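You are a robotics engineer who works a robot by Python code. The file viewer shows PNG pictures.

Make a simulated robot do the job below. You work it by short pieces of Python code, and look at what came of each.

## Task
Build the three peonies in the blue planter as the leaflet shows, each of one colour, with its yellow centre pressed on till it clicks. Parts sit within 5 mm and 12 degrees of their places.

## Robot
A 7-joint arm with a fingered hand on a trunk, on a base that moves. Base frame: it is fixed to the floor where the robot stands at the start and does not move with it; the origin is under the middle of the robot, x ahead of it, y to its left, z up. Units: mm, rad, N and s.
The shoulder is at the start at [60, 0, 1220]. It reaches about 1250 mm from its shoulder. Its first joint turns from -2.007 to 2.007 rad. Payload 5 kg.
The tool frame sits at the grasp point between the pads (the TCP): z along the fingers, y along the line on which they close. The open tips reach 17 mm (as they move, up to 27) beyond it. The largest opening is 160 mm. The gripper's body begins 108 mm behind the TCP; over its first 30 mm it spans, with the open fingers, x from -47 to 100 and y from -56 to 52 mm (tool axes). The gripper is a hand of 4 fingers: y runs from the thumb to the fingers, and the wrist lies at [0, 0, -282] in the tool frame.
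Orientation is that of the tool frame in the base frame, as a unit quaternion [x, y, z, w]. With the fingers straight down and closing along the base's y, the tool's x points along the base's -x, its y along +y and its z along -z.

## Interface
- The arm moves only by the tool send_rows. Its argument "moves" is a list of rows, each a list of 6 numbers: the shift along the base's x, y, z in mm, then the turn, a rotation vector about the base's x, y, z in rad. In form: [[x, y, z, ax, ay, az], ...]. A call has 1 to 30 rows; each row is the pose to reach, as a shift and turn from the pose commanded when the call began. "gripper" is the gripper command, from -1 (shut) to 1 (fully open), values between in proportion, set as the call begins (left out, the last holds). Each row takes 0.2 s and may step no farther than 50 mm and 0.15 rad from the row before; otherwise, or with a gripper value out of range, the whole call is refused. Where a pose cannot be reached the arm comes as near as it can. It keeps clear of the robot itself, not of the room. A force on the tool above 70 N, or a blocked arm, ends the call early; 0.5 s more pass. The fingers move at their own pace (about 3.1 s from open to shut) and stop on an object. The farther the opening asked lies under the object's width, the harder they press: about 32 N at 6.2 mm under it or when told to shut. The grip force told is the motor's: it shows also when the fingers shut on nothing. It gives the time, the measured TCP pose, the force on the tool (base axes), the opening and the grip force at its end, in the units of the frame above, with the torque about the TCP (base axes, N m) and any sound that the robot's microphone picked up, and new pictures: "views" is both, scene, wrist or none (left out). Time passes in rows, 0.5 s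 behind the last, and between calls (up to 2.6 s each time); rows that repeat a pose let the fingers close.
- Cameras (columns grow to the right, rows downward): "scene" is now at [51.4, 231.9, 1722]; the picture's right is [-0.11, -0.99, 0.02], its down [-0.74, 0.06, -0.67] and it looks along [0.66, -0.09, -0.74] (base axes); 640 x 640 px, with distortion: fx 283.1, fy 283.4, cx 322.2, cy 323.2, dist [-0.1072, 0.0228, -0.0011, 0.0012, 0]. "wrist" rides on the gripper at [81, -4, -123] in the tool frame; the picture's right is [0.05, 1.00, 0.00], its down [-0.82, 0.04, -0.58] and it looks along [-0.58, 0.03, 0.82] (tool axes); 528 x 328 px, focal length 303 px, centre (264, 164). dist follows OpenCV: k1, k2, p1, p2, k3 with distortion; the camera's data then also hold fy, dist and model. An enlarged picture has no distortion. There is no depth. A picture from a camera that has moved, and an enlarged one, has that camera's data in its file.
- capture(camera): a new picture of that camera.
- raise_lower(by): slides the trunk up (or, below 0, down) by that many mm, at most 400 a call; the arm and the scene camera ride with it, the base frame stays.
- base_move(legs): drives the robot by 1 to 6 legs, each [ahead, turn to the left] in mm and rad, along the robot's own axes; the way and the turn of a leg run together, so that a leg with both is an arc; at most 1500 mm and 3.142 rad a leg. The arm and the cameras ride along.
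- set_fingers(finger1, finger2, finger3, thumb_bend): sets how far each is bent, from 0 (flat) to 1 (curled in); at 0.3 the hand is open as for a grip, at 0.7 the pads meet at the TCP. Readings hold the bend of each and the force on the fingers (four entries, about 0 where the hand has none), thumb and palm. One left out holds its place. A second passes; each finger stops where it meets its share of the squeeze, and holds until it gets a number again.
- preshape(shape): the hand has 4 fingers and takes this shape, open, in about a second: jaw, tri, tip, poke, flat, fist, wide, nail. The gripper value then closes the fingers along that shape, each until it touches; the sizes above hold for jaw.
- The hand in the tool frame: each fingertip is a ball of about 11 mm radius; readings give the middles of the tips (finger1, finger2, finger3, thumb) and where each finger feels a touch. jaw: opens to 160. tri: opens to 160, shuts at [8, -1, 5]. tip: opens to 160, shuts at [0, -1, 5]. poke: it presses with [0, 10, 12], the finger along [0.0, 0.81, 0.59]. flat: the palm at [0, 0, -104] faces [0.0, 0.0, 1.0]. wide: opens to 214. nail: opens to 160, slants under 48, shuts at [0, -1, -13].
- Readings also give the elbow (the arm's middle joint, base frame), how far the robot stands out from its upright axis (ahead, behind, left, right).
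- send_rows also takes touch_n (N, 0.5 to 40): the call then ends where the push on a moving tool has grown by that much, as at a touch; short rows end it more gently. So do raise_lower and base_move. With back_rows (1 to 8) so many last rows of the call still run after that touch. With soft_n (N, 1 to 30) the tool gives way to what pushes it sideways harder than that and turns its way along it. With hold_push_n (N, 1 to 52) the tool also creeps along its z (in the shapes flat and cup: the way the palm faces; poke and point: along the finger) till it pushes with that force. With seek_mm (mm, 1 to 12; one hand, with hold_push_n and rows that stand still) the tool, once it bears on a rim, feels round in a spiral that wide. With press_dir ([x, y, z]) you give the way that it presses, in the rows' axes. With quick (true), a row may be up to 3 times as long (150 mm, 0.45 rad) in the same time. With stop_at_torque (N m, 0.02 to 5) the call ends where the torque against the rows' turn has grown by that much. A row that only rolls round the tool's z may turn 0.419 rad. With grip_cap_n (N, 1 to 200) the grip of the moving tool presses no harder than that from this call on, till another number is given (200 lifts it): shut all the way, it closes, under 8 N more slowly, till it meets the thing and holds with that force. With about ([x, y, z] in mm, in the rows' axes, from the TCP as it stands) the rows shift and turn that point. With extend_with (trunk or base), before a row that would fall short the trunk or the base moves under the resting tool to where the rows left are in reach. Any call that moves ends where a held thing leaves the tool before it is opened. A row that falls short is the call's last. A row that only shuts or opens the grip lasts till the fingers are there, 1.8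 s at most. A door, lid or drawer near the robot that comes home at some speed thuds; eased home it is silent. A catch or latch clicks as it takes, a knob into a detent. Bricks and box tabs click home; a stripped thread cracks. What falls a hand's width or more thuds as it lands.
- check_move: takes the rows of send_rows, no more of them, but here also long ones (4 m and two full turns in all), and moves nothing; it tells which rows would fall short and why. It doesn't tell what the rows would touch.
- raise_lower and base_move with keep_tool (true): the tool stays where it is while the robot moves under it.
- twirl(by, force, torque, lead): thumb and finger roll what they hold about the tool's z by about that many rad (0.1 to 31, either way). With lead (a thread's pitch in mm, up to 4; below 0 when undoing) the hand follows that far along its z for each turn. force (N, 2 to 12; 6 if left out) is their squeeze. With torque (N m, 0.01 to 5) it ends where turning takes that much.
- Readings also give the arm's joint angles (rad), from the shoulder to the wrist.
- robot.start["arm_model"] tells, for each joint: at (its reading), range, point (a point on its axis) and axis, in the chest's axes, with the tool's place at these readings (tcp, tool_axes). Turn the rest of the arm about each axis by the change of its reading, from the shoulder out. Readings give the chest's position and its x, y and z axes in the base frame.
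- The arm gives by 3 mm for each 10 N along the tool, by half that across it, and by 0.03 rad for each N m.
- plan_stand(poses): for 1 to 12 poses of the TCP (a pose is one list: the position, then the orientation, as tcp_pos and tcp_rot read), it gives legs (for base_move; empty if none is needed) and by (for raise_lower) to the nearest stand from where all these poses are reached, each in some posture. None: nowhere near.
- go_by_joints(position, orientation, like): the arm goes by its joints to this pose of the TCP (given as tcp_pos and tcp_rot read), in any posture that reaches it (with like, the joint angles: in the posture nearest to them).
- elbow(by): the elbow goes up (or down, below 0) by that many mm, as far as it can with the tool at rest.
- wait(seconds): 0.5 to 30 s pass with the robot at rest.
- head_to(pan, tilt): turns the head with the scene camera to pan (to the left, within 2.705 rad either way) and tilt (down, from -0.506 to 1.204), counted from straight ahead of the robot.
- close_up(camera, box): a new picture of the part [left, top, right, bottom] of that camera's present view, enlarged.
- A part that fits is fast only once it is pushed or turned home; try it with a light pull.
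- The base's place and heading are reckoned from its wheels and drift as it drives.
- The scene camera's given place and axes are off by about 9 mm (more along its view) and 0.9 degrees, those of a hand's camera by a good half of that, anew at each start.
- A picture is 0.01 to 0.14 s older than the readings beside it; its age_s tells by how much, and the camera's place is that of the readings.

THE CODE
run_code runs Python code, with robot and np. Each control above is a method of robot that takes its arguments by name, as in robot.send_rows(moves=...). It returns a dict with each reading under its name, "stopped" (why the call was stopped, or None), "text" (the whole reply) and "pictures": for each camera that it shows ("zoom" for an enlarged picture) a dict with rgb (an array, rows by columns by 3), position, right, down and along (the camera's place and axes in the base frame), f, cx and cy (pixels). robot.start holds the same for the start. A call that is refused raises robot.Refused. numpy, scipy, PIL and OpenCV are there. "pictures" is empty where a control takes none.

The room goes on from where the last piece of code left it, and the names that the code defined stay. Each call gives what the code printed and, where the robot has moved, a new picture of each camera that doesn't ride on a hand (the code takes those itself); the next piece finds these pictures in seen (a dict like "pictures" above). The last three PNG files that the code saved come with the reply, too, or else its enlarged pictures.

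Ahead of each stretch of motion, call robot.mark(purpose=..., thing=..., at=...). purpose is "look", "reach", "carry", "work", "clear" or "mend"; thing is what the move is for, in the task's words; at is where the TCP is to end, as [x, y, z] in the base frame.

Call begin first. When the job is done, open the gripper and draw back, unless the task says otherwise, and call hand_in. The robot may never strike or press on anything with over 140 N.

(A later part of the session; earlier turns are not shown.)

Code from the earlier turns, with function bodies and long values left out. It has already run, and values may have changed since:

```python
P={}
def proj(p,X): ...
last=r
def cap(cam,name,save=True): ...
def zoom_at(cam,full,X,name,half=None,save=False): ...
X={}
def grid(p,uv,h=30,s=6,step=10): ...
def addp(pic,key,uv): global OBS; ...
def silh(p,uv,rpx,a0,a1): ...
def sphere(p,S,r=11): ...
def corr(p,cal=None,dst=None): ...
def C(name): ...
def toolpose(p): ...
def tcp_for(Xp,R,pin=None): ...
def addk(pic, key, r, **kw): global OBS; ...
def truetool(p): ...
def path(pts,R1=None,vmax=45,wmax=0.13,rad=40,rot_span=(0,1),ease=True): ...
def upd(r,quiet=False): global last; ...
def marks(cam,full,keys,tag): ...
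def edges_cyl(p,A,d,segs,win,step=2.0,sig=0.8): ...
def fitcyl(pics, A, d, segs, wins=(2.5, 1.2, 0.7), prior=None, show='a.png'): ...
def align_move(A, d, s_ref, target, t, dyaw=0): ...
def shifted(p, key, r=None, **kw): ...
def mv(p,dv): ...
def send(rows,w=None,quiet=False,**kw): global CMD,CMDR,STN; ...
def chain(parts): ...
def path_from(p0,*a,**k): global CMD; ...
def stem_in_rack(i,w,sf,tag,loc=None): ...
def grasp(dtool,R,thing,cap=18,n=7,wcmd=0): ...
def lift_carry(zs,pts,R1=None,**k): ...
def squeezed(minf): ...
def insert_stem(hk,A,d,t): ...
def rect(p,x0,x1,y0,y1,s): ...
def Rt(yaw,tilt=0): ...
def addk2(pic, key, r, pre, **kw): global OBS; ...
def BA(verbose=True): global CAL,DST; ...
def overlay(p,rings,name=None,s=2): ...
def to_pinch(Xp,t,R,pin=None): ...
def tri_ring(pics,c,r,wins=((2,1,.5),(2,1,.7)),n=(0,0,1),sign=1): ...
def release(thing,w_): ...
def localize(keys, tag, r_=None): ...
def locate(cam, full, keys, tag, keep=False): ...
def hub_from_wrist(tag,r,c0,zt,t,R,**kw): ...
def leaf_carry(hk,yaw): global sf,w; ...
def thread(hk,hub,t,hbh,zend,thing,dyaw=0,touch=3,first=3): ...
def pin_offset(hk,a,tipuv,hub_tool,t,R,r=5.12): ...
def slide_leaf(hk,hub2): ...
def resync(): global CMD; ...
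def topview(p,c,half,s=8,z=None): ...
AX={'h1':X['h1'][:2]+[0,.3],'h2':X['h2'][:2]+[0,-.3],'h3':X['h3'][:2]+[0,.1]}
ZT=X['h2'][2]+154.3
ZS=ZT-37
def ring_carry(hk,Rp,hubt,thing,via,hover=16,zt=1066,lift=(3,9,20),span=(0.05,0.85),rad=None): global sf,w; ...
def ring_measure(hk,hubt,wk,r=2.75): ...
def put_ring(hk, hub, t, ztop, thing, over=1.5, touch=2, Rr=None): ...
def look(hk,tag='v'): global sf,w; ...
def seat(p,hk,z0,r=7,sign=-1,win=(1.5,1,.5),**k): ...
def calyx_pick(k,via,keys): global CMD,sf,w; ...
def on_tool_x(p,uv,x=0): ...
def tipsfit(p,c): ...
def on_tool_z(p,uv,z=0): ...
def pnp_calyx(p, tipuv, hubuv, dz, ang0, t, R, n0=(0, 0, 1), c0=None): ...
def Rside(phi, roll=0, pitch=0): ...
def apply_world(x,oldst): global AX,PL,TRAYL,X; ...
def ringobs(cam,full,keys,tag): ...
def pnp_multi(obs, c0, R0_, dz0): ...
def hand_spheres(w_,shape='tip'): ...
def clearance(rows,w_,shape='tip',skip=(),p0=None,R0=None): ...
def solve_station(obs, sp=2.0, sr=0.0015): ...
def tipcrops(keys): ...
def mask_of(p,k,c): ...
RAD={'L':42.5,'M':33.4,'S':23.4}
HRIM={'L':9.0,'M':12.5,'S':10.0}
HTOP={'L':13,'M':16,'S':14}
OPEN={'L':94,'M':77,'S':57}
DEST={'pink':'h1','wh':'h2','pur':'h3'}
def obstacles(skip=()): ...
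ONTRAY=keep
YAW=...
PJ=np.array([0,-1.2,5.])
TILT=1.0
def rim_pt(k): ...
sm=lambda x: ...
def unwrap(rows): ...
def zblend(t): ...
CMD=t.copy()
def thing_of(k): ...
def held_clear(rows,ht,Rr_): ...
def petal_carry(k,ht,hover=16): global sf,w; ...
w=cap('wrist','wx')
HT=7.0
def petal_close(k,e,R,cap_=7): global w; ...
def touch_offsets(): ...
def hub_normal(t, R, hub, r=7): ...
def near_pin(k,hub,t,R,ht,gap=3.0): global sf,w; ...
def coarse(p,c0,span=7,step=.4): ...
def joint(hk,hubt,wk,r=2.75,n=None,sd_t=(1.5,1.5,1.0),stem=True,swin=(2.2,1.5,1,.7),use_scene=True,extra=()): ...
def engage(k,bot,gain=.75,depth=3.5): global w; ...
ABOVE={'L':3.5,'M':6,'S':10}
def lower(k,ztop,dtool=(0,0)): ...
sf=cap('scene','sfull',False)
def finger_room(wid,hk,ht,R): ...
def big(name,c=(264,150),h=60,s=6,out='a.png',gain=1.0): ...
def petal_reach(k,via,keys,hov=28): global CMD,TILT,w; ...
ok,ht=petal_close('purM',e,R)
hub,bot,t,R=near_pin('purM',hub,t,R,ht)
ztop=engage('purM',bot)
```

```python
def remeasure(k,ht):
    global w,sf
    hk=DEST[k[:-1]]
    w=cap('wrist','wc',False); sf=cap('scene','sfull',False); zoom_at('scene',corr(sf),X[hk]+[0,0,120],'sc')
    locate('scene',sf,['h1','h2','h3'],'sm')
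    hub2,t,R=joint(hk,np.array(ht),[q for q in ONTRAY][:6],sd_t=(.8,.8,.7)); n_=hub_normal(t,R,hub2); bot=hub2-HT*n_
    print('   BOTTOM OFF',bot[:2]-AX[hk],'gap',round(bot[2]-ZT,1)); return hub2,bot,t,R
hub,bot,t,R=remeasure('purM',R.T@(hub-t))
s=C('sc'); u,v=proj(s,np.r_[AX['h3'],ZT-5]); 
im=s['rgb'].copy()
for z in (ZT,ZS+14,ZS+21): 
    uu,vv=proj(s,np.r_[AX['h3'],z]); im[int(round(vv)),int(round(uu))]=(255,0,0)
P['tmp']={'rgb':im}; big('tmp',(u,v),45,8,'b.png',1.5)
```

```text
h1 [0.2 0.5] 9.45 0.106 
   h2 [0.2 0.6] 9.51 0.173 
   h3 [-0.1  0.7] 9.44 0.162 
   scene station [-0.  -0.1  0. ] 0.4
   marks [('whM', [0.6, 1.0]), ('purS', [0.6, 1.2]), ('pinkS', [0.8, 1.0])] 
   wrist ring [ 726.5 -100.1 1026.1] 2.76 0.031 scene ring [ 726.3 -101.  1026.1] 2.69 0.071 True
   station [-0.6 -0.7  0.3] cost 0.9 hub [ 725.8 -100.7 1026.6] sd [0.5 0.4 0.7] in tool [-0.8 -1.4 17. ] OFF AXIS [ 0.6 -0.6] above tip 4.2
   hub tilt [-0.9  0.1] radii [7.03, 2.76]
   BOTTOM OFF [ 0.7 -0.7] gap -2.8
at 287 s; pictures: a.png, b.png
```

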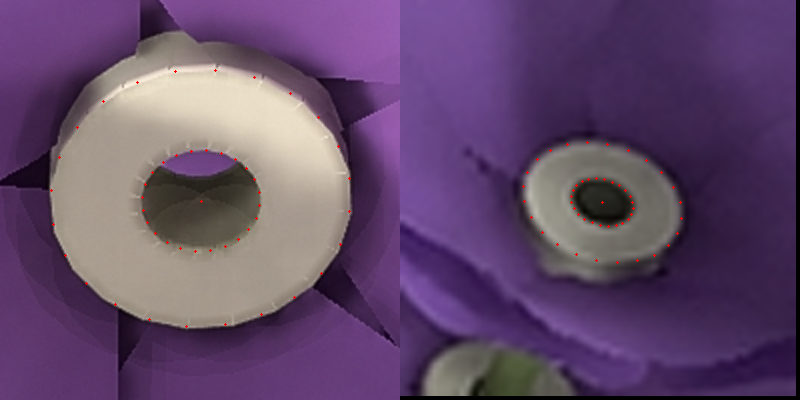

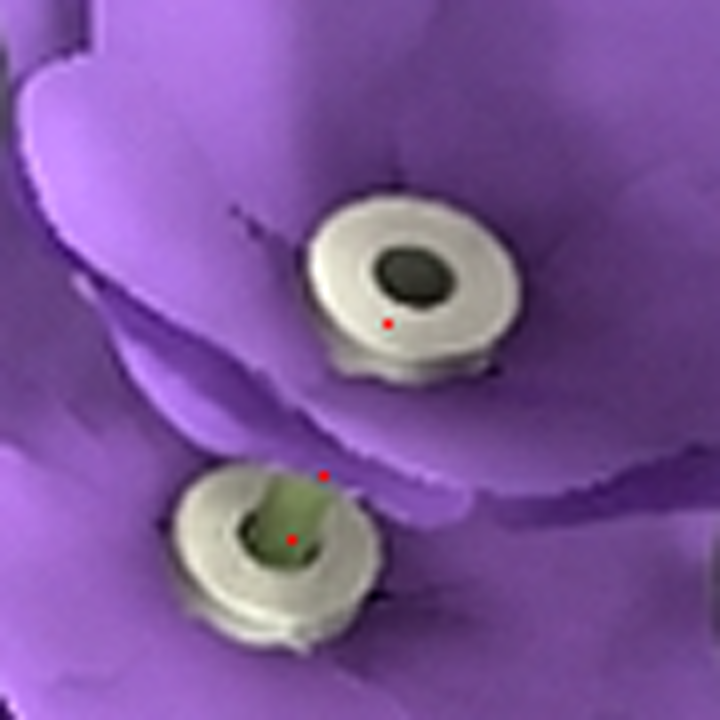

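```python
lower('purM',hub[2],(0.8,-0.1))
```

```text
t 287.8 p [725.5, -99.2, 1032.6] yaw/tilt [-57.1, 1.6, 1.1] F [0.9, 0.0, 0.3] w 49.2 gf 8.0 ff [2.1, 2.4, 2.1, 0.0, 6.1, 0.1] stop None ['touch: [[24.1, 19.2, 3.7], [0.2, 31.1, 4.2], [-24.0, 18.5, 3.9], [0.1, -31.5, 1.9]]']
   cmd [ 724.1  -99.4 1032.3] read-cmd [1.4 0.2 0.3]
   offsets [-2.5, -2.0, -2.3, -2.1]
   cam tool [ 725.3  -98.9 1032. ]
at 288 s; pictures: scene, b.png
```

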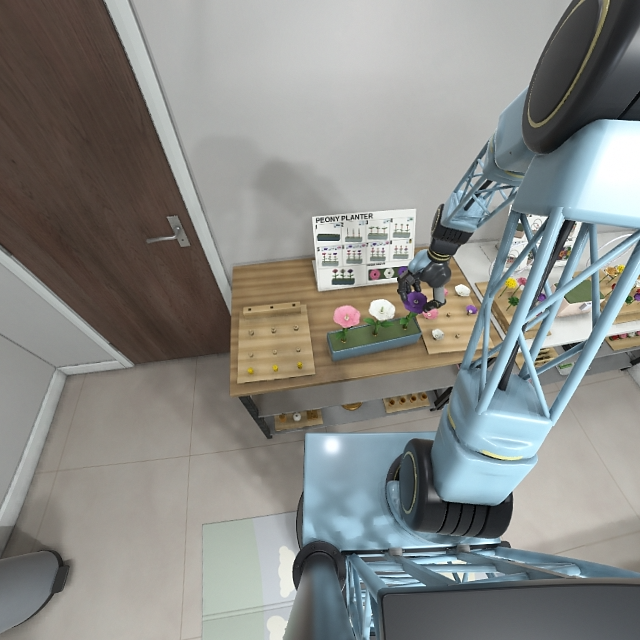

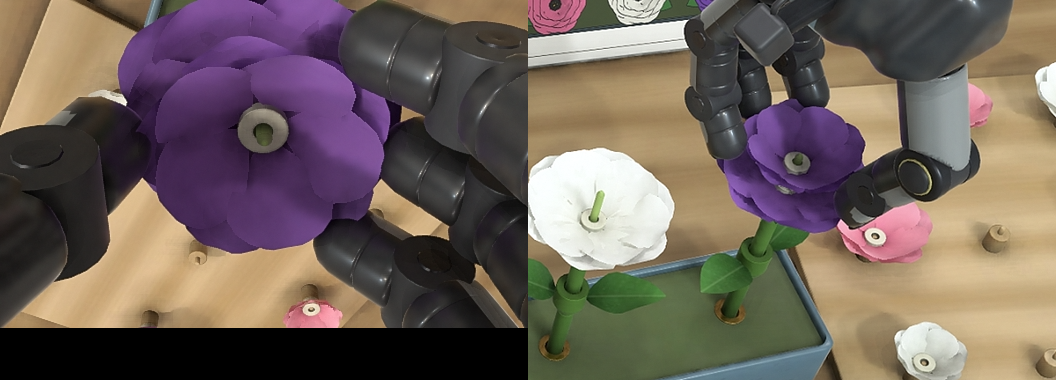

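```python
release(thing_of('purM'),OPEN['M'])
look('h3')
def seats(zs):
    global sf
    sf=cap('scene','sfull',False); locate('scene',sf,['h1','h2','h3'],'sm')
    for hk,z in zs.items():
        p=corr(zoom_at('scene',corr(sf),np.r_[AX[hk],ZS+z],'q')); c0,sc=coarse(p,np.r_[AX[hk],ZS+z],3,.25); seat(p,hk,ZS+z)
seats({'h3':20})
```

```text
t 289.6 p [725.4, -99.3, 1032.6] yaw/tilt [-57.2, 1.6, 1.1] F [-0.4, -1.3, -0.4] w 79.5 gf 0.0 ff [0.0, 0.1, 0.0, 0.0, 0.0, 0.0] stop None ['mean force: [-0.03, 0.05, -0.05]']
   cmd [ 724.1  -99.4 1032.3] read-cmd [1.3 0.1 0.3]
   cam tool [ 725.4  -99.  1031.9]
   h1 [0.1 0.6] 9.47 0.121 
   h2 [0.3 0.7] 9.49 0.145 
   h3 [-0.1  0.6] 9.42 0.144 
   scene station [-0.  -0.1  0. ] 0.6
  ring z 1005.2 above shoulder 19.9 r 6.98 e 0.12 side 0.8
at 290 s; pictures: scene, b.png
```

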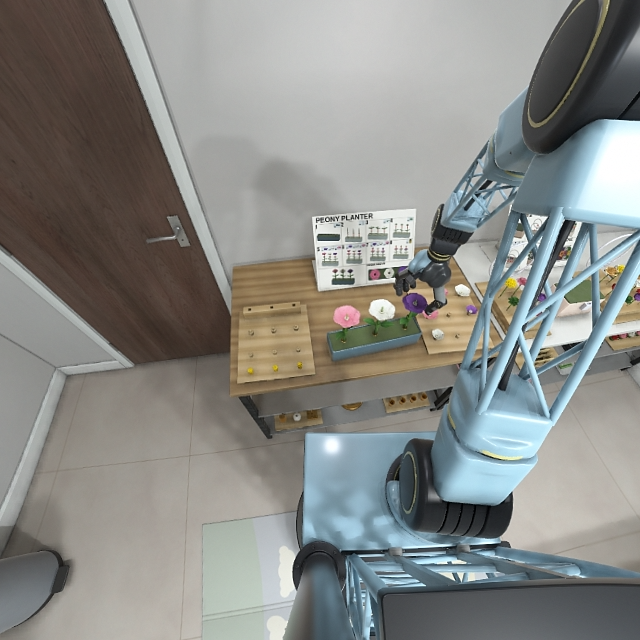

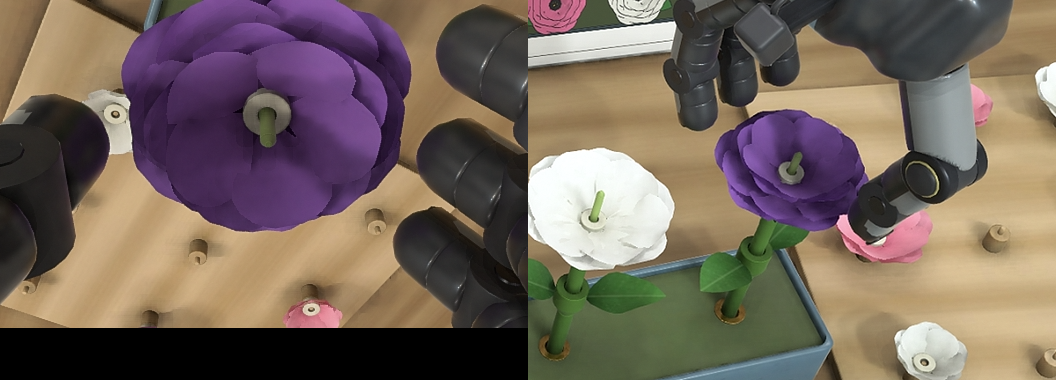

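```python
e,R=petal_reach('whM',[CMD+[0,0,32],[850,-270,1050]],['whM','pinkS','purS'])
```

```text
rows 14 (np.float64(19.9), 12.0, [0.0, -52.75, 4.0, 12.0], 'whM')
t 292.9 p [931.3, -389.1, 875.3] yaw/tilt [-64.8, 1.6, 0.9] F [0.0, 0.0, 0.8] w 78.2 gf 0.0 ff [0.0, 0.0, 0.1, 0.1, 0.0, 0.0] stop None []
   cmd [ 929.9 -389.1  876.3] read-cmd [ 1.4  0.  -1. ]
   whM [-0.4  0.1] 2.74 0.011 
   pinkS [ 0.6 -0.2] 2.67 0.159 DROPPED
   purS [-0.3  0.1] 2.75 0.011 
   wrist station [0.3 0.  0.2] 0.1
   tool [ 931.1 -389.8  873.8] -cmd [ 1.2 -0.6 -2.5]
   to go [ -1.2   0.6 -26.1]
t 294.1 p [928.4, -387.5, 849.0] yaw/tilt [-64.8, 1.6, 0.9] F [-0.2, -1.1, -0.3] w 78.2 gf 0.1 ff [0.0, 0.1, 0.0, 0.0, 0.1, 0.0] stop None []
   cmd [ 929.9 -389.1  847.7] read-cmd [-1.5  1.6  1.3]
   whM [-0.1  0.4] 2.74 0.012 
   pinkS [0.7 0.8] 2.48 0.205 DROPPED
   purS [0.3 0.4] 2.75 0.01 
   wrist station [-0.1 -0.2  0.4] 0.1
   tool [ 928.5 -388.   849.2] -cmd [-1.4  1.1  1.5]
   LEFT [-1.6  0.8  0.9]
at 294 s; pictures: scene, wp.png
```

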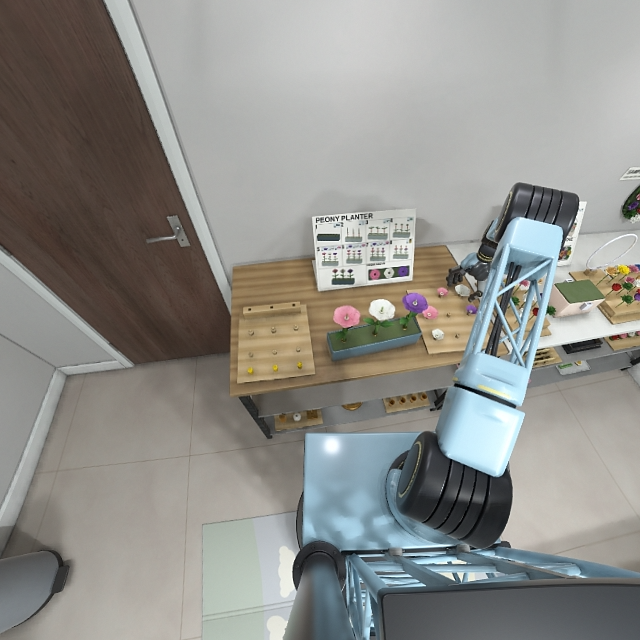

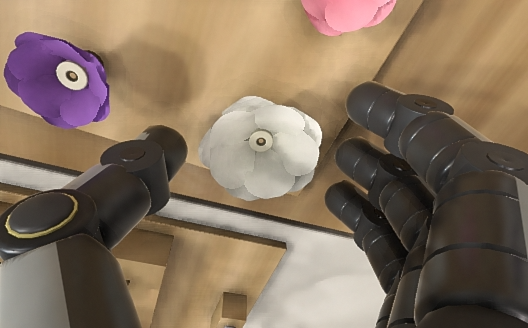

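```python
ok,ht=petal_close('whM',e,R); print(ok,touch_offsets())
```

```text
t 295.6 p [928.4, -387.3, 849.4] yaw/tilt [-64.8, 1.6, 0.9] F [0.1, 0.7, 0.9] w 51.4 gf 0.1 ff [0.1, 0.7, 0.2, 0.0, 0.8, 0.1] stop None ['mean force: [-0.07, 0.01, -0.1]', 'touch: [-, [0.1, 31.6, 8.5], -, [-1.2, -32.0, 6.9]]']
   cmd [ 928.5 -388.   849.2] read-cmd [-0.1  0.7  0.2]
t 296.1 p [928.4, -387.2, 849.5] yaw/tilt [-64.8, 1.6, 0.9] F [0.2, -0.1, 0.5] w 49.5 gf 6.7 ff [1.2, 0.2, 0.9, 0.1, 2.1, 0.1] stop None ['mean force: [-0.13, -0.17, 0.55]', 'touch: [[23.8, 17.8, 9.3], -, [-24.5, 20.9, 9.2], [-0.1, -32.3, 6.9]]']
   tips [[29.9, 24.4, 7.0], [0.7, 39.7, 7.3], [-30.3, 28.0, 7.4], [-0.3, -44.7, 4.2]]
   hub in tool [-1.7 -1.9 20.1] 2.74
True [3.1, None, 3.0, 2.9]
at 296 s; pictures: scene, wg.png
```

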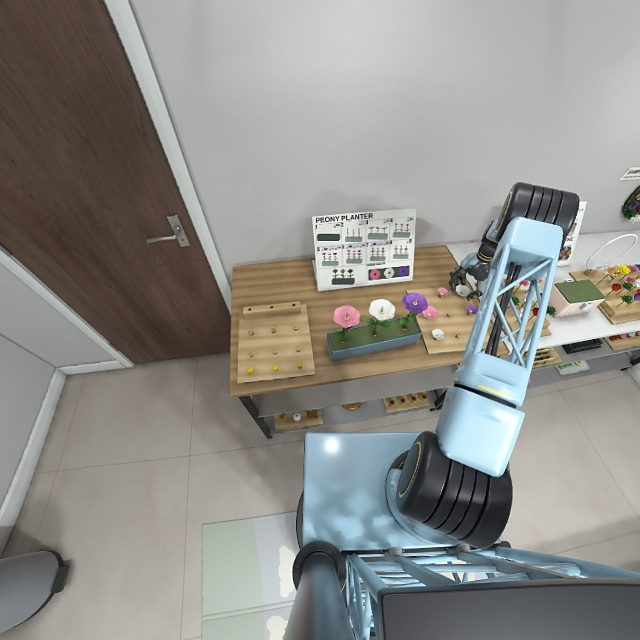

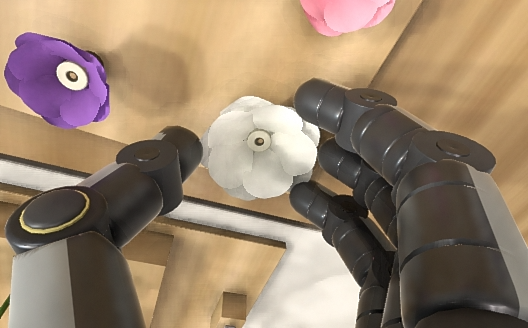

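```python
def rel_offsets():
    import ast
    l=[x for x in last['text'].split('\n') if x.startswith('touch')]
    if not l: return None
    tt=ast.literal_eval(l[0][7:].replace('-,','None,').replace('-]','None]'))
    return [None if q is None else round(q[2]-f[2],1) for q,f in zip(tt,last['fingertips'])]
upd(robot.wait(seconds=0.7)); print(rel_offsets(),last['fingertips'])
```

```text
t 296.8 p [928.3, -387.3, 849.5] yaw/tilt [-64.8, 1.6, 0.9] F [-0.1, 0.3, 1.5] w 48.9 gf 7.7 ff [2.2, 1.7, 2.9, 0.0, 6.5, 0.1] stop None ['mean force: [-0.06, -0.07, 0.35]', 'touch: [[24.1, 18.4, 9.4], [0.0, 30.7, 9.8], [-25.7, 21.9, 9.2], [-0.1, -33.0, 7.5]]']
[2.4, 3.7, 1.9, 4.1] [[29.9, 24.4, 7.0], [-0.1, 39.2, 6.1], [-30.2, 26.1, 7.3], [-0.4, -41.2, 3.4]]
at 297 s; pictures: scene
```

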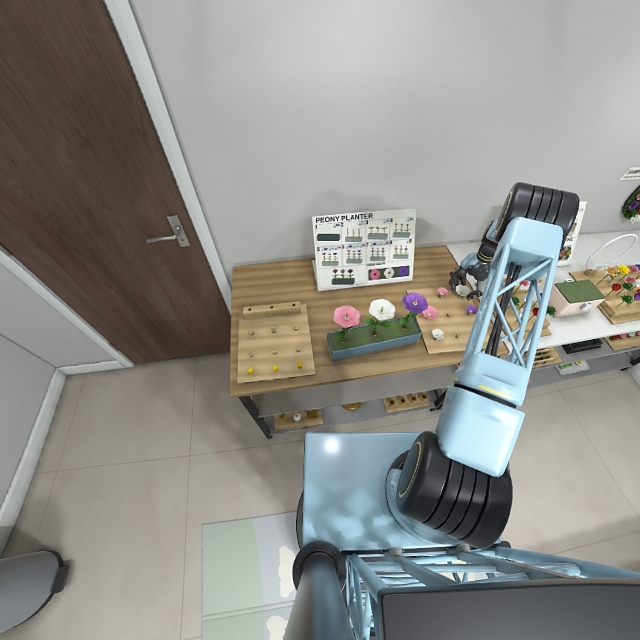

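```python
HRIM['M']=12.7
dd=R@np.array([-1.2,0,3.0]); robot.mark(purpose='reach',thing=thing_of('whM'),at=(CMD+dd).tolist())
send([[0]*6,[0]*6,[*dd,0,0,0]],w=62)
w=cap('wrist','wp'); t,R=locate('wrist',w,['whM','purS'],'wp'); CMD=t.copy(); e=to_pinch(rim_pt('whM'),zblend(t),R,PJ); print('   LEFT',e)
```

```text
t 298.7 p [928.8, -388.1, 846.7] yaw/tilt [-64.8, 1.6, 0.9] F [-0.6, 0.7, -0.2] w 63.0 gf 0.0 ff [0.0, 0.0, 0.0, 0.0, 0.0, 0.0] stop None []
   cmd [ 929.1 -389.1  846.2] read-cmd [-0.3  1.   0.5]
   whM [-0.4  1.1] 2.73 0.011 
   purS [0.3 0.7] 2.75 0.012 
   wrist station [ 0.  -0.5  0.7] 1.0
   tool [ 929.3 -389.3  845.9] -cmd [ 0.2 -0.3 -0.3]
   LEFT [-0.1  0.7 -0.8]
at 299 s; pictures: scene, wp.png
```

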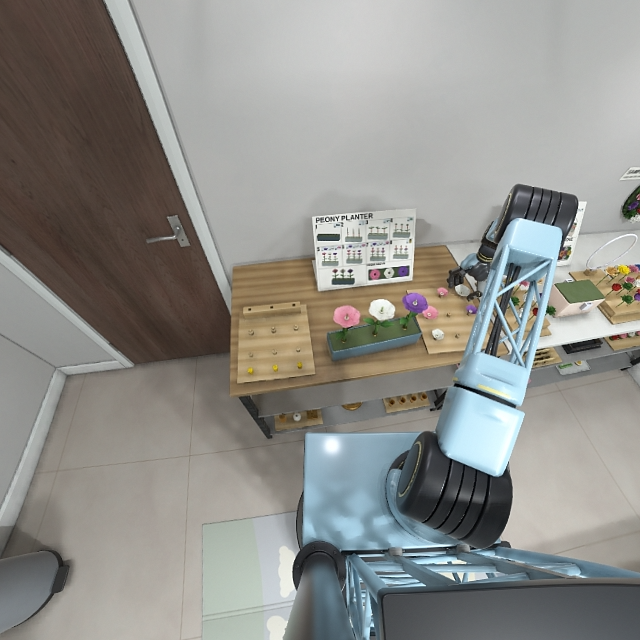

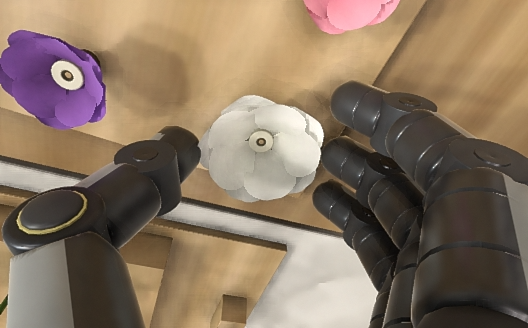

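```python
ok,ht=petal_close('whM',e,R); print(ok,rel_offsets())
```

```text
t 299.6 p [929.0, -388.1, 846.7] yaw/tilt [-64.8, 1.6, 0.9] F [0.4, 0.6, -0.6] w 55.1 gf 0.0 ff [0.0, 0.6, 0.1, 0.0, 0.3, 0.0] stop None ['mean force: [-0.17, -0.02, -0.17]', 'touch: [-, [0.3, 31.6, 5.6], -, [1.2, -30.9, 2.8]]']
   cmd [ 929.3 -389.3  845.9] read-cmd [-0.3  1.2  0.8]
t 300.1 p [929.0, -388.0, 846.7] yaw/tilt [-64.8, 1.6, 0.9] F [0.5, 0.7, -0.3] w 51.2 gf 2.5 ff [0.8, 0.0, 1.0, 0.0, 1.3, 0.0] stop None ['mean force: [0.04, -0.5, 0.02]', 'touch: [[24.1, 20.5, 4.2], -, [-24.4, 18.9, 5.6], [0.3, -32.4, 2.8]]']
t 300.6 p [929.0, -388.1, 846.6] yaw/tilt [-64.8, 1.6, 0.9] F [-0.5, 0.3, 0.1] w 49.0 gf 7.5 ff [1.9, 1.4, 2.2, 0.0, 5.7, 0.0] stop None ['mean force: [0.14, 0.15, 0.22]', 'touch: [[24.2, 20.4, 3.0], [0.3, 31.1, 4.0], [-23.5, 19.9, 5.0], [0.3, -31.1, 1.5]]']
   tips [[30.4, 25.8, 6.0], [0.1, 39.9, 6.8], [-30.4, 25.8, 6.4], [-0.3, -41.9, 3.6]]
   hub in tool [-0.1 -1.  16.5] 2.72
True [-3.0, -2.8, -1.4, -2.1]
at 301 s; pictures: scene, wg.png
```

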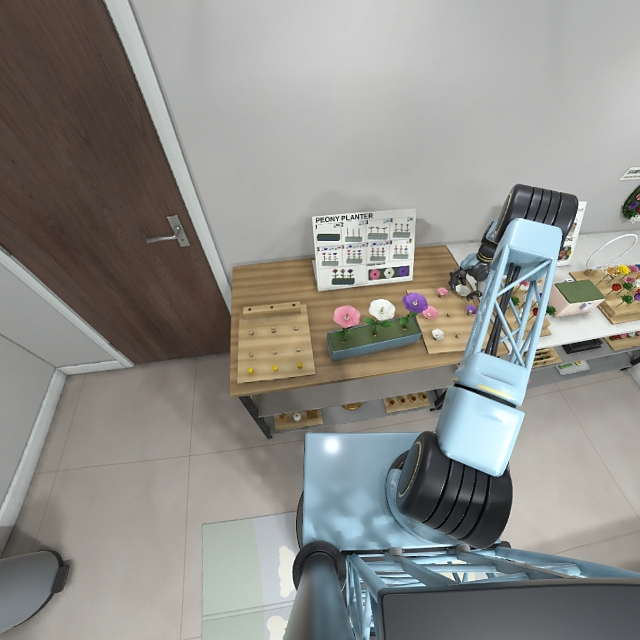

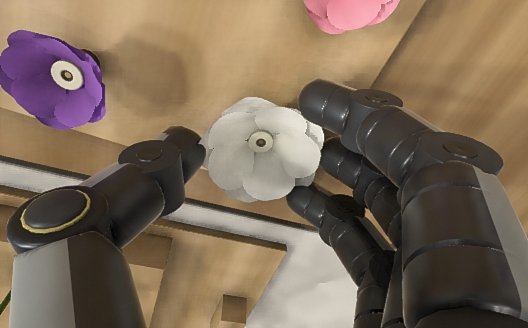

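```python
hub,t,R=petal_carry('whM',ht,hover=17); print(rel_offsets())
```

```text
rows 18 hand (np.float64(32.4), 13.0, [0.0, -44.4, 4.0, 12.0], 'bloomh2') ring (np.float64(10.5), 14.0, 'stemh2')
t 304.6 p [696.8, 13.6, 1058.0] yaw/tilt [-57.1, 1.6, 1.2] F [-0.1, 0.1, 0.1] w 48.4 gf 7.0 ff [2.3, 2.0, 2.6, 0.0, 6.4, 0.0] stop None ['touch: [[24.0, 19.0, 1.8], [0.1, 30.8, 3.6], [-25.3, 18.9, 3.8], [0.6, -31.8, 1.5]]']
   cmd [ 698.1   11.5 1055.9] read-cmd [-1.3  2.1  2.1]
   h1 [0.2 0.6] 9.47 0.132 
   h2 [0.1 0.7] 9.5 0.159 
   h3 [-0.   0.6] 9.43 0.15 
   scene station [-0.  -0.1  0. ] 0.2
   marks [('pinkS', [0.2, -0.5]), ('h2', [1.1, 0.1])] 
   wrist ring [ 697.6   12.6 1041.5] 2.73 0.091 scene ring [ 697.4   12.5 1041.5] 2.62 0.071 True
   station [-0.6 -0.1  0.2] cost 1.7 hub [ 696.9   12.7 1041.9] sd [0.5 0.3 0.7] in tool [-0.1 -1.1 16.3] OFF AXIS [-0.9  1.5] above tip 19.5
[-4.1, -2.7, -2.8, -2.1]
at 305 s; pictures: scene, wc.png, a.png
```

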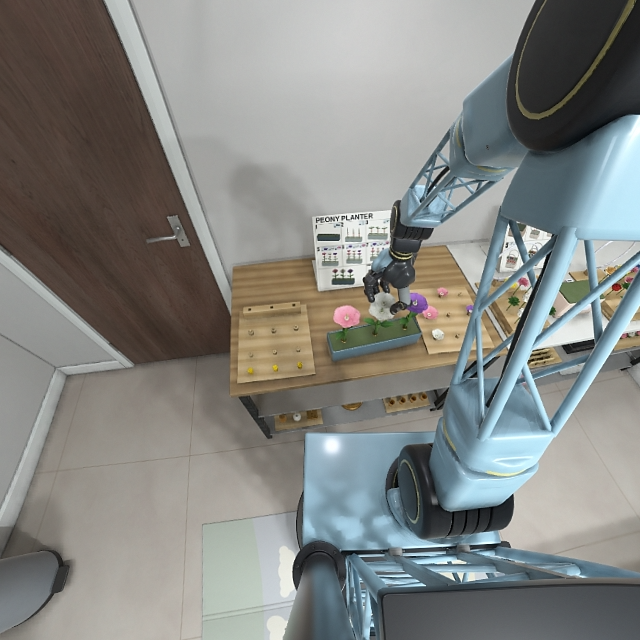

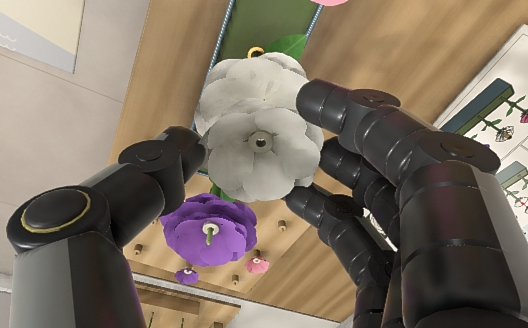

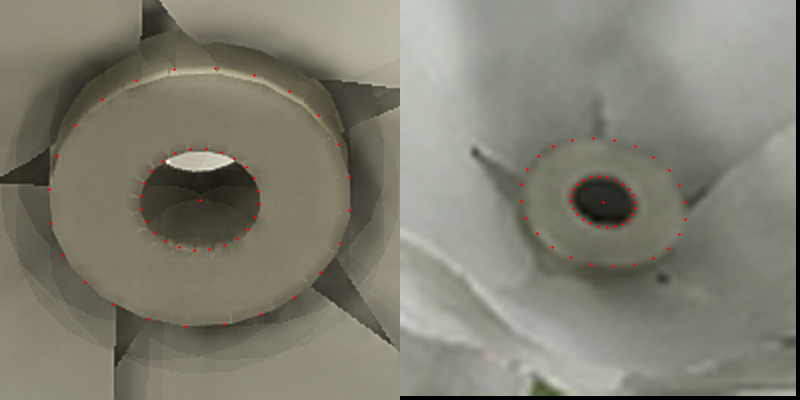

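```python
hub,bot,t,R=near_pin('whM',hub,t,R,ht); print(rel_offsets())
```

```text
hub tilt [-0.4 -0.7] radii [7.0, 2.76]
t 305.4 p [698.9, 11.5, 1048.2] yaw/tilt [-57.1, 1.7, 1.4] F [-1.1, -0.7, 0.0] w 48.4 gf 6.9 ff [2.4, 1.9, 2.6, 0.2, 6.3, 0.0] stop None ['touch: [[24.7, 18.6, 2.2], [-0.2, 30.7, 4.3], [-24.4, 19.7, 4.0], [0.5, -32.4, 1.5]]']
   cmd [ 699.     9.8 1046.3] read-cmd [-0.1  1.7  1.9]
   offsets [-4.0, -1.9, -2.2, -2.5]
   h1 [0.2 0.6] 9.49 0.149 
   h2 [-0.   0.7] 9.51 0.199 
   h3 [-0.1  0.6] 9.46 0.115 
   scene station [-0.  -0.1  0. ] 0.3
   marks [('pinkS', [0.4, -0.5])] 
   wrist ring [ 698.3   10.4 1031.7] 2.73 0.067 scene ring [ 697.7   10.8 1031.7] 2.65 0.071 True
   station [-0.3  0.3 -0.3] cost 0.4 hub [ 698.1   10.6 1031.3] sd [0.6 0.3 0.7] in tool [-0.2 -1.1 16.4] OFF AXIS [ 0.2 -0.5] above tip 9.0
   hub tilt [-0.5 -1. ] radii [7.0, 2.77]
   BOTTOM OFF [ 0.2 -0.4] gap 2.0
[-3.7, -2.0, -2.6, -2.1]
at 305 s; pictures: scene, a.png
```

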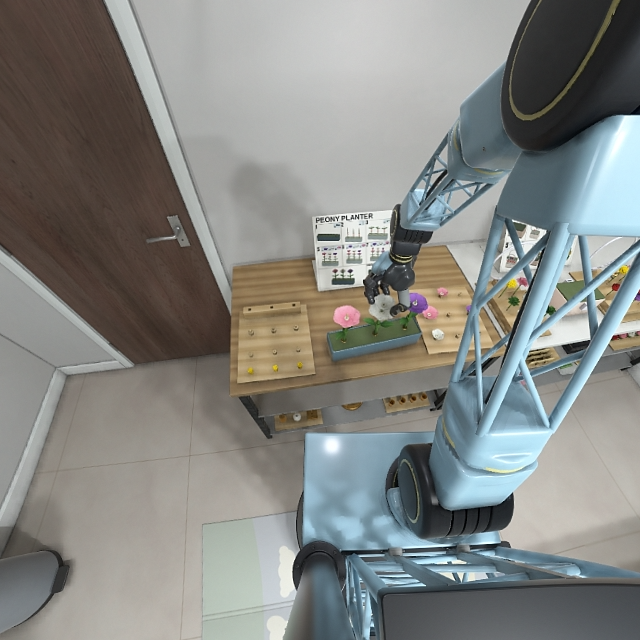

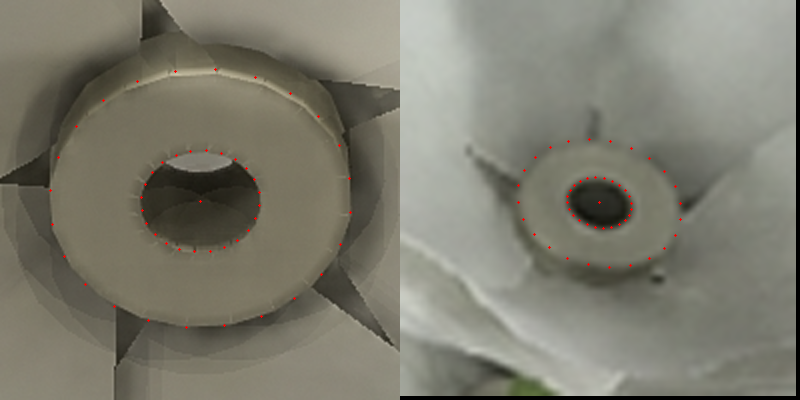

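```python
ztop=engage('whM',bot,depth=4.5); print(ztop-ZT,rel_offsets())
```

```text
t 306.7 p [698.2, 10.6, 1042.1] yaw/tilt [-57.1, 1.7, 1.4] F [-0.5, 0.0, 0.1] w 48.3 gf 6.8 ff [2.1, 1.8, 2.7, 0.0, 6.2, 0.0] stop None ['touch: [[24.3, 19.0, 3.0], [-0.3, 30.6, 4.4], [-26.0, 19.5, 3.4], [-0.8, -32.7, 1.1]]']
   cmd [ 698.8   10.1 1039.9] read-cmd [-0.6  0.5  2.2]
   offsets [-3.2, -1.8, -2.8, -2.9]
2.5000082683736764 [-3.6, -1.9, -3.2, -2.5]
at 307 s; pictures: scene, wez.png
```

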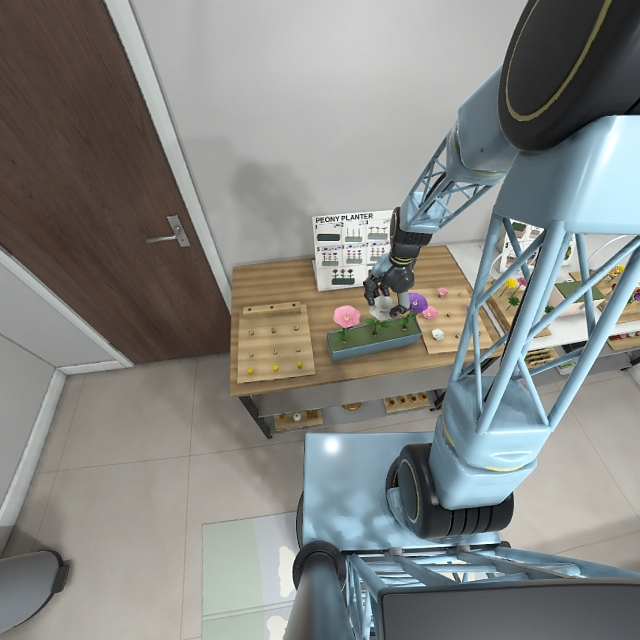

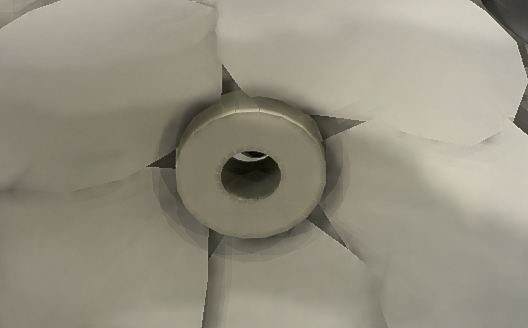

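```python
lower('whM',ztop+0.5,(0.4,0.3))
```

```text
t 307.8 p [701.1, 11.7, 1030.1] yaw/tilt [-57.0, 1.5, 1.3] F [0.2, 1.4, -0.1] w 47.7 gf 6.2 ff [2.0, 1.4, 3.0, 0.1, 5.8, 0.0] stop None ['touch: [[24.5, 20.5, 2.7], [-0.5, 31.7, 4.2], [-25.0, 19.8, 3.7], [-0.3, -31.4, 2.5]]']
   cmd [ 698.9   10.6 1028.9] read-cmd [2.2 1.1 1.2]
   offsets [-3.5, -2.0, -2.5, -1.5]
   cam tool [ 700.2   10.9 1030.4]
at 308 s; pictures: scene, b.png
```

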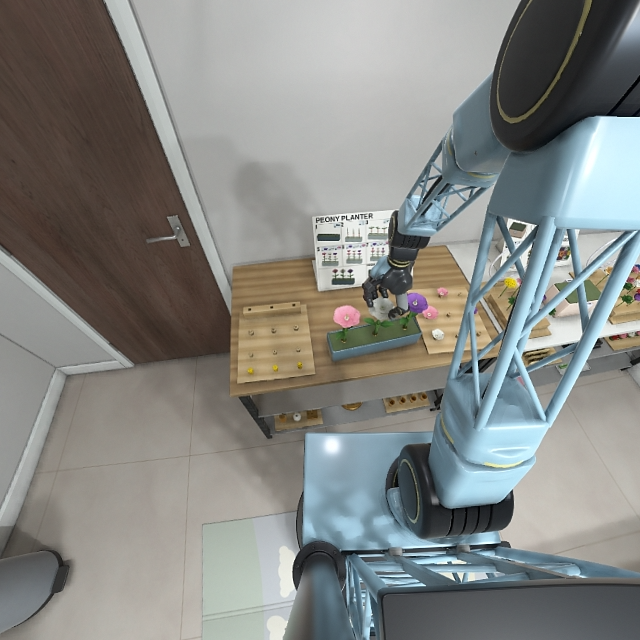

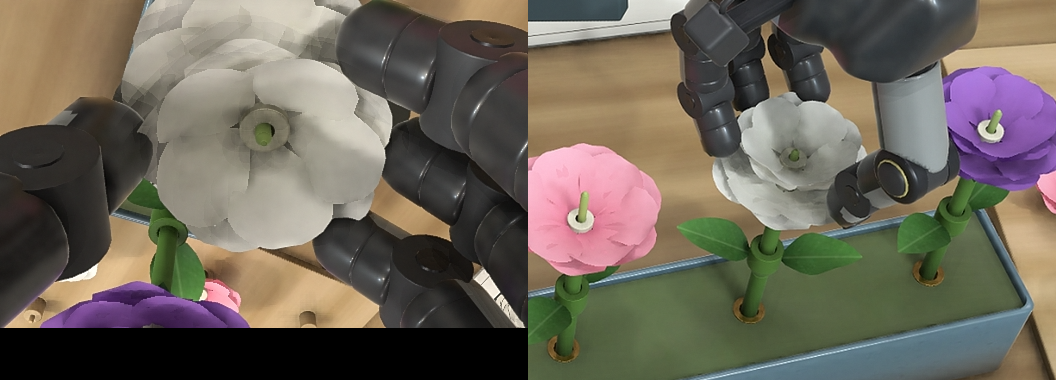

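```python
release(thing_of('whM'),OPEN['M'])
look('h2'); seats({'h2':20})
```

```text
t 309.5 p [701.1, 11.6, 1030.5] yaw/tilt [-57.1, 1.6, 1.3] F [1.2, -0.5, 0.8] w 79.9 gf 0.0 ff [0.0, 0.1, 0.1, 0.0, 0.1, 0.1] stop None ['mean force: [-0.11, 0.17, -0.06]']
   cmd [ 698.9   10.6 1028.9] read-cmd [2.2 1.  1.6]
   cam tool [ 700.2   10.9 1030.8]
   h1 [0.1 0.5] 9.48 0.149 
   h2 [0.1 0.7] 9.53 0.156 
   h3 [-0.1  0.7] 9.46 0.155 
   scene station [-0.  -0.1  0. ] 0.2
  ring z 1004.2 above shoulder 18.9 r 6.69 e 0.17 side 0.0
at 310 s; pictures: scene, b.png
```

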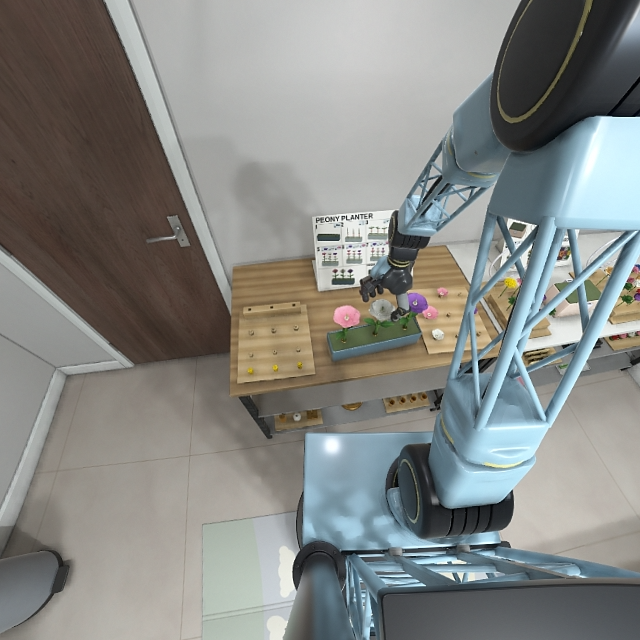

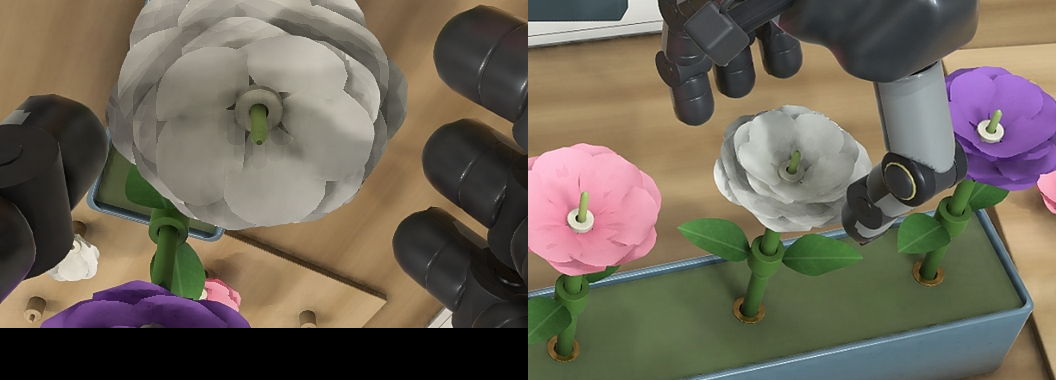

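```python
HRIM['M']=13.0
for yaw in (-65,-55,-45,-125,-5):
    Rg=Rt(yaw,2.0); T=tcp_for(rim_pt('pinkM'),Rg,PJ)
    rows=np.array([[0,0,z,0,0,0] for z in (-40,-80,-120)],float)
    print(yaw,clearance(rows,77,'jaw',skip=('pinkM',),p0=T+[0,0,120],R0=Rg))
for k in ('purS','pinkS','whS'):
    Rg=Rt(YAW[k][0],2.0); T=tcp_for(rim_pt(k),Rg,PJ)
    print(k,clearance(rows,77,'jaw',skip=(k,'pinkM'),p0=T+[0,0,120],R0=Rg))
```

```text
-65 (np.float64(2.9), 2.25, [85.0, -4.0, -125.0, 20.0], 'bloomh3')
-55 (np.float64(3.2), 2.25, [85.0, -4.0, -125.0, 20.0], 'bloomh3')
-45 (np.float64(7.8), 2.25, [85.0, -4.0, -125.0, 20.0], 'bloomh3')
-125 (np.float64(12.5), 2.25, [0.0, -73.5, -57.0, 22.0], 'leafh3')
-5 (np.float64(7.5), 3.0, [30.0, 58.5, -20.0, 15.0], 'planter')
purS (np.float64(37.1), 3.0, [30.0, 58.5, -20.0, 15.0], 'pinkS')
pinkS (np.float64(45.5), 3.0, [0.0, -60.5, -21.0, 17.0], 'purS')
whS (np.float64(12.5), 2.25, [85.0, -4.0, -125.0, 20.0], 'bloomh3')
at 310 s; pictures: none, as the robot has not moved
```

```python
YAW['pinkM']=(-125,-57)
e,R=petal_reach('pinkM',[CMD+[0,0,34],[800,-170,1064]],['pinkM','purS','whS','pinkS'])
```

```text
rows 15 (np.float64(11.7), 12.25, [0.0, -74.95, -57.0, 22.0], 'leafh3')
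t 313.0 p [811.0, -223.4, 874.9] yaw/tilt [-124.8, 1.5, -1.2] F [0.0, -0.1, -0.4] w 77.5 gf 0.1 ff [0.1, 0.0, 0.1, 0.0, 0.1, 0.0] stop None []
   cmd [ 813.4 -222.7  875.3] read-cmd [-2.4 -0.7 -0.4]
   pinkM [-1.2  1.4] 2.76 0.012 
   purS [1.6 0.2] 3.42 0.18 DROPPED
   whS [-1.1  0.6] 2.81 0.205 DROPPED
   pinkS [1.7 0.5] 2.7 0.216 DROPPED
   wrist station [ 1.1 -1.2  0.1] 1.6
   tool [ 812.7 -223.6  874.1] -cmd [-0.6 -1.  -1.2]
   to go [  0.6   1.  -27.1]
t 314.1 p [813.0, -220.8, 848.1] yaw/tilt [-124.8, 1.4, -1.2] F [-0.5, 0.1, 0.7] w 77.5 gf 0.0 ff [0.0, 0.0, 0.0, 0.1, 0.0, 0.0] stop None []
   cmd [ 813.4 -222.7  847. ] read-cmd [-0.4  1.9  1.1]
   pinkM [0.4 1.1] 2.76 0.01 
   purS [-3.3 -0. ] 3.66 0.27 DROPPED
   whS [0.1 1.1] 2.77 0.012 
   pinkS [ 1.1 -0.5] 1.67 0.145 DROPPED
   wrist station [-0.3 -1.  -0.1] 0.8
   tool [ 813.2 -221.9  847.6] -cmd [-0.2  0.8  0.6]
   LEFT [-0.5  0.6  0.5]
at 314 s; pictures: scene, wp.png
```

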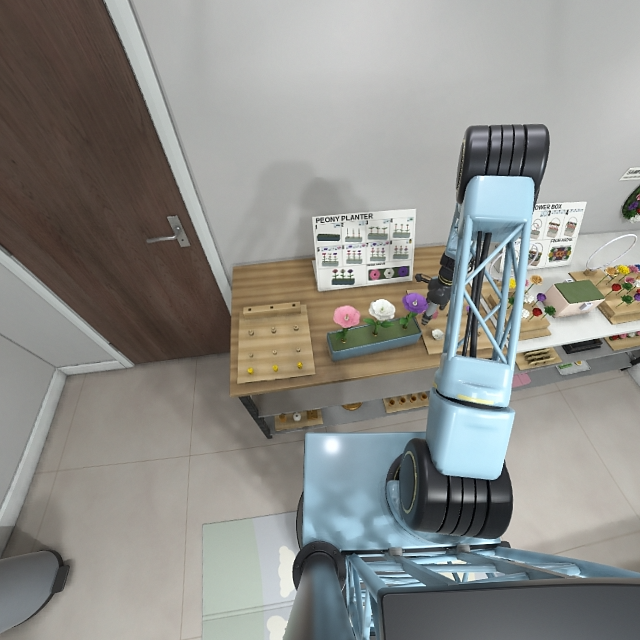

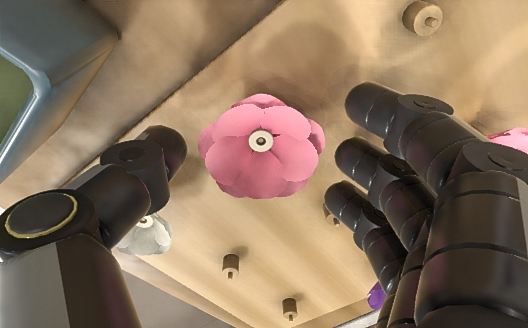

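```python
YAW['pinkM']=(-125,-45)
ok,ht=petal_close('pinkM',e,R); print(ok,rel_offsets())
```

```text
t 315.4 p [813.0, -220.9, 848.4] yaw/tilt [-124.8, 1.5, -1.2] F [0.3, -0.2, 0.0] w 59.3 gf 0.0 ff [0.0, 0.4, 0.1, 0.1, 0.3, 0.0] stop None ['mean force: [0.09, -0.09, -0.29]']
   cmd [ 813.2 -221.9  847.6] read-cmd [-0.2  1.   0.8]
t 315.9 p [813.1, -221.0, 848.4] yaw/tilt [-124.8, 1.5, -1.2] F [0.3, -0.9, 0.4] w 54.5 gf 2.4 ff [0.7, 0.0, 0.9, 0.0, 0.5, 0.0] stop None ['mean force: [-0.29, -0.18, -0.07]', 'touch: [[22.0, 21.8, 5.8], -, [-24.8, 19.1, 6.2], [2.2, -34.5, 5.8]]']
t 316.4 p [813.0, -220.9, 848.3] yaw/tilt [-124.8, 1.5, -1.2] F [-1.0, 0.3, -0.4] w 52.3 gf 6.8 ff [1.4, 1.0, 2.4, 0.0, 4.1, 0.1] stop None ['mean force: [0.34, 0.02, 0.13]', 'touch: [[22.6, 21.6, 5.1], [-2.0, 32.5, 6.5], [-25.2, 20.0, 5.8], [2.4, -32.8, 4.7]]']
   tips [[29.7, 27.2, 6.1], [0.2, 40.4, 5.9], [-30.7, 27.3, 6.3], [-0.6, -43.5, 4.5]]
   hub in tool [-0.3 -1.2 18.7] 2.75
True [-1.0, 0.6, -0.5, 0.2]
at 316 s; pictures: scene, wg.png
```

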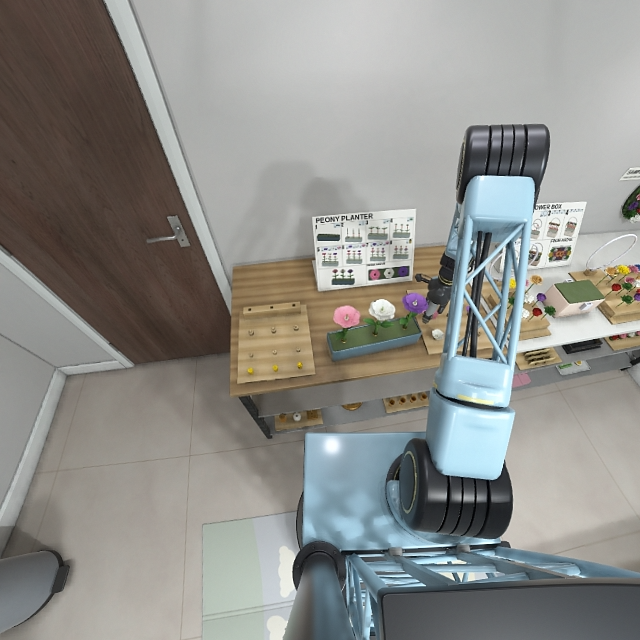

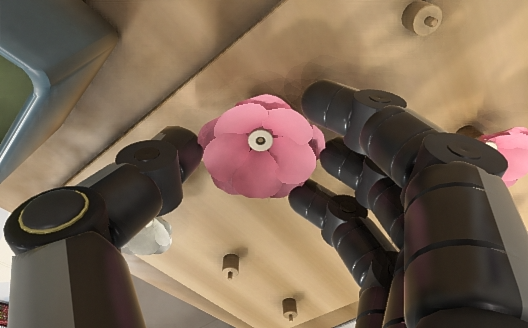

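```python
def petal_carry(k,ht,hover=16,zmid=930,rs=(.12,.9)):
    global w,sf
    hk=DEST[k[:-1]]; Rp=Rt(YAW[k][1],TILT); ONTRAY.remove(k) if k in ONTRAY else None
    T=tcp_for([*AX[hk],ZT+hover],Rp,np.array(ht)); zt=T[2]+20
    v=np.r_[AX['h3'],0]-np.r_[CMD[:2],0]; L_=np.linalg.norm(v); mid=np.r_[CMD[:2],0]+v*max(0,(L_-135))/L_; mid[2]=zt
    r1=np.array([[0,0,z,0,0,0] for z in (3,9,20)],float)
    r2=path_from(CMD+[0,0,20],[[CMD[0],CMD[1],zmid],mid,[T[0],T[1],zt],T],Rp,rad=[50,55,20],rot_span=rs)
    r2=r2[1:] if np.linalg.norm(r2[1,:3])<35 else r2
    rows=chain([r1,r2]); c1=clearance(rows[3:]-rows[2],2*RAD[k[-1]]-4,'jaw',p0=CMD+rows[2,:3]); c2=held_clear(rows[3:],ht,RAD[k[-1]]); print('   rows',len(rows),'hand',c1,'ring',c2)
    assert c2[0]>4 and c1[0]>6
    robot.mark(purpose='carry',thing=thing_of(k),at=T.tolist())
    send(rows); assert not last['stopped']
    w=cap('wrist','wc'); sf=cap('scene','sfull',False); zoom_at('scene',corr(sf),X[hk]+[0,0,120],'sc')
    locate('scene',sf,['h1','h2','h3'],'sm')
    return joint(hk,ht,[q for q in ONTRAY][:6]+[hk],stem=True)
hub,t,R=petal_carry('pinkM',ht,hover=17,rs=(.25,.9)); print(rel_offsets())
```

```text
rows 22 hand (np.float64(16.1), 0.5, [0.0, -66.4, -57.0, 22.0], 'leafh3') ring (np.float64(10.5), 18.0, 'stemh1')
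t 321.3 p [670.1, 126.1, 1060.1] yaw/tilt [-45.2, 1.3, 1.6] F [0.2, 0.2, 0.3] w 51.1 gf 7.1 ff [2.1, 1.6, 2.9, 0.0, 5.7, 0.0] stop None ['touch: [[22.9, 21.3, 5.6], [-1.9, 30.8, 7.0], [-25.3, 19.3, 7.2], [2.3, -32.9, 5.6]]']
   cmd [ 670.8  124.  1058.1] read-cmd [-0.7  2.1  2. ]
   h1 [0.1 0.5] 9.47 0.125 
   h2 [0.1 0.5] 9.48 0.137 
   h3 [-0.1  0.6] 9.45 0.136 
   scene station [-0.  -0.1  0. ] 0.2
   marks [] 
   wrist ring [ 668.1  124.2 1039.7] 2.7 0.065 scene ring [ 669.5  124.7 1039.7] 2.66 0.057 True
   station [0.7 0.6 0.7] cost 1.1 hub [ 668.9  124.8 1040.6] sd [0.8 0.3 1. ] in tool [ 0.  -1.5 18.6] OFF AXIS [-1.7  1.4] above tip 18.2
[-0.7, 0.9, 0.9, 1.1]
at 321 s; pictures: scene, wc.png, a.png
```

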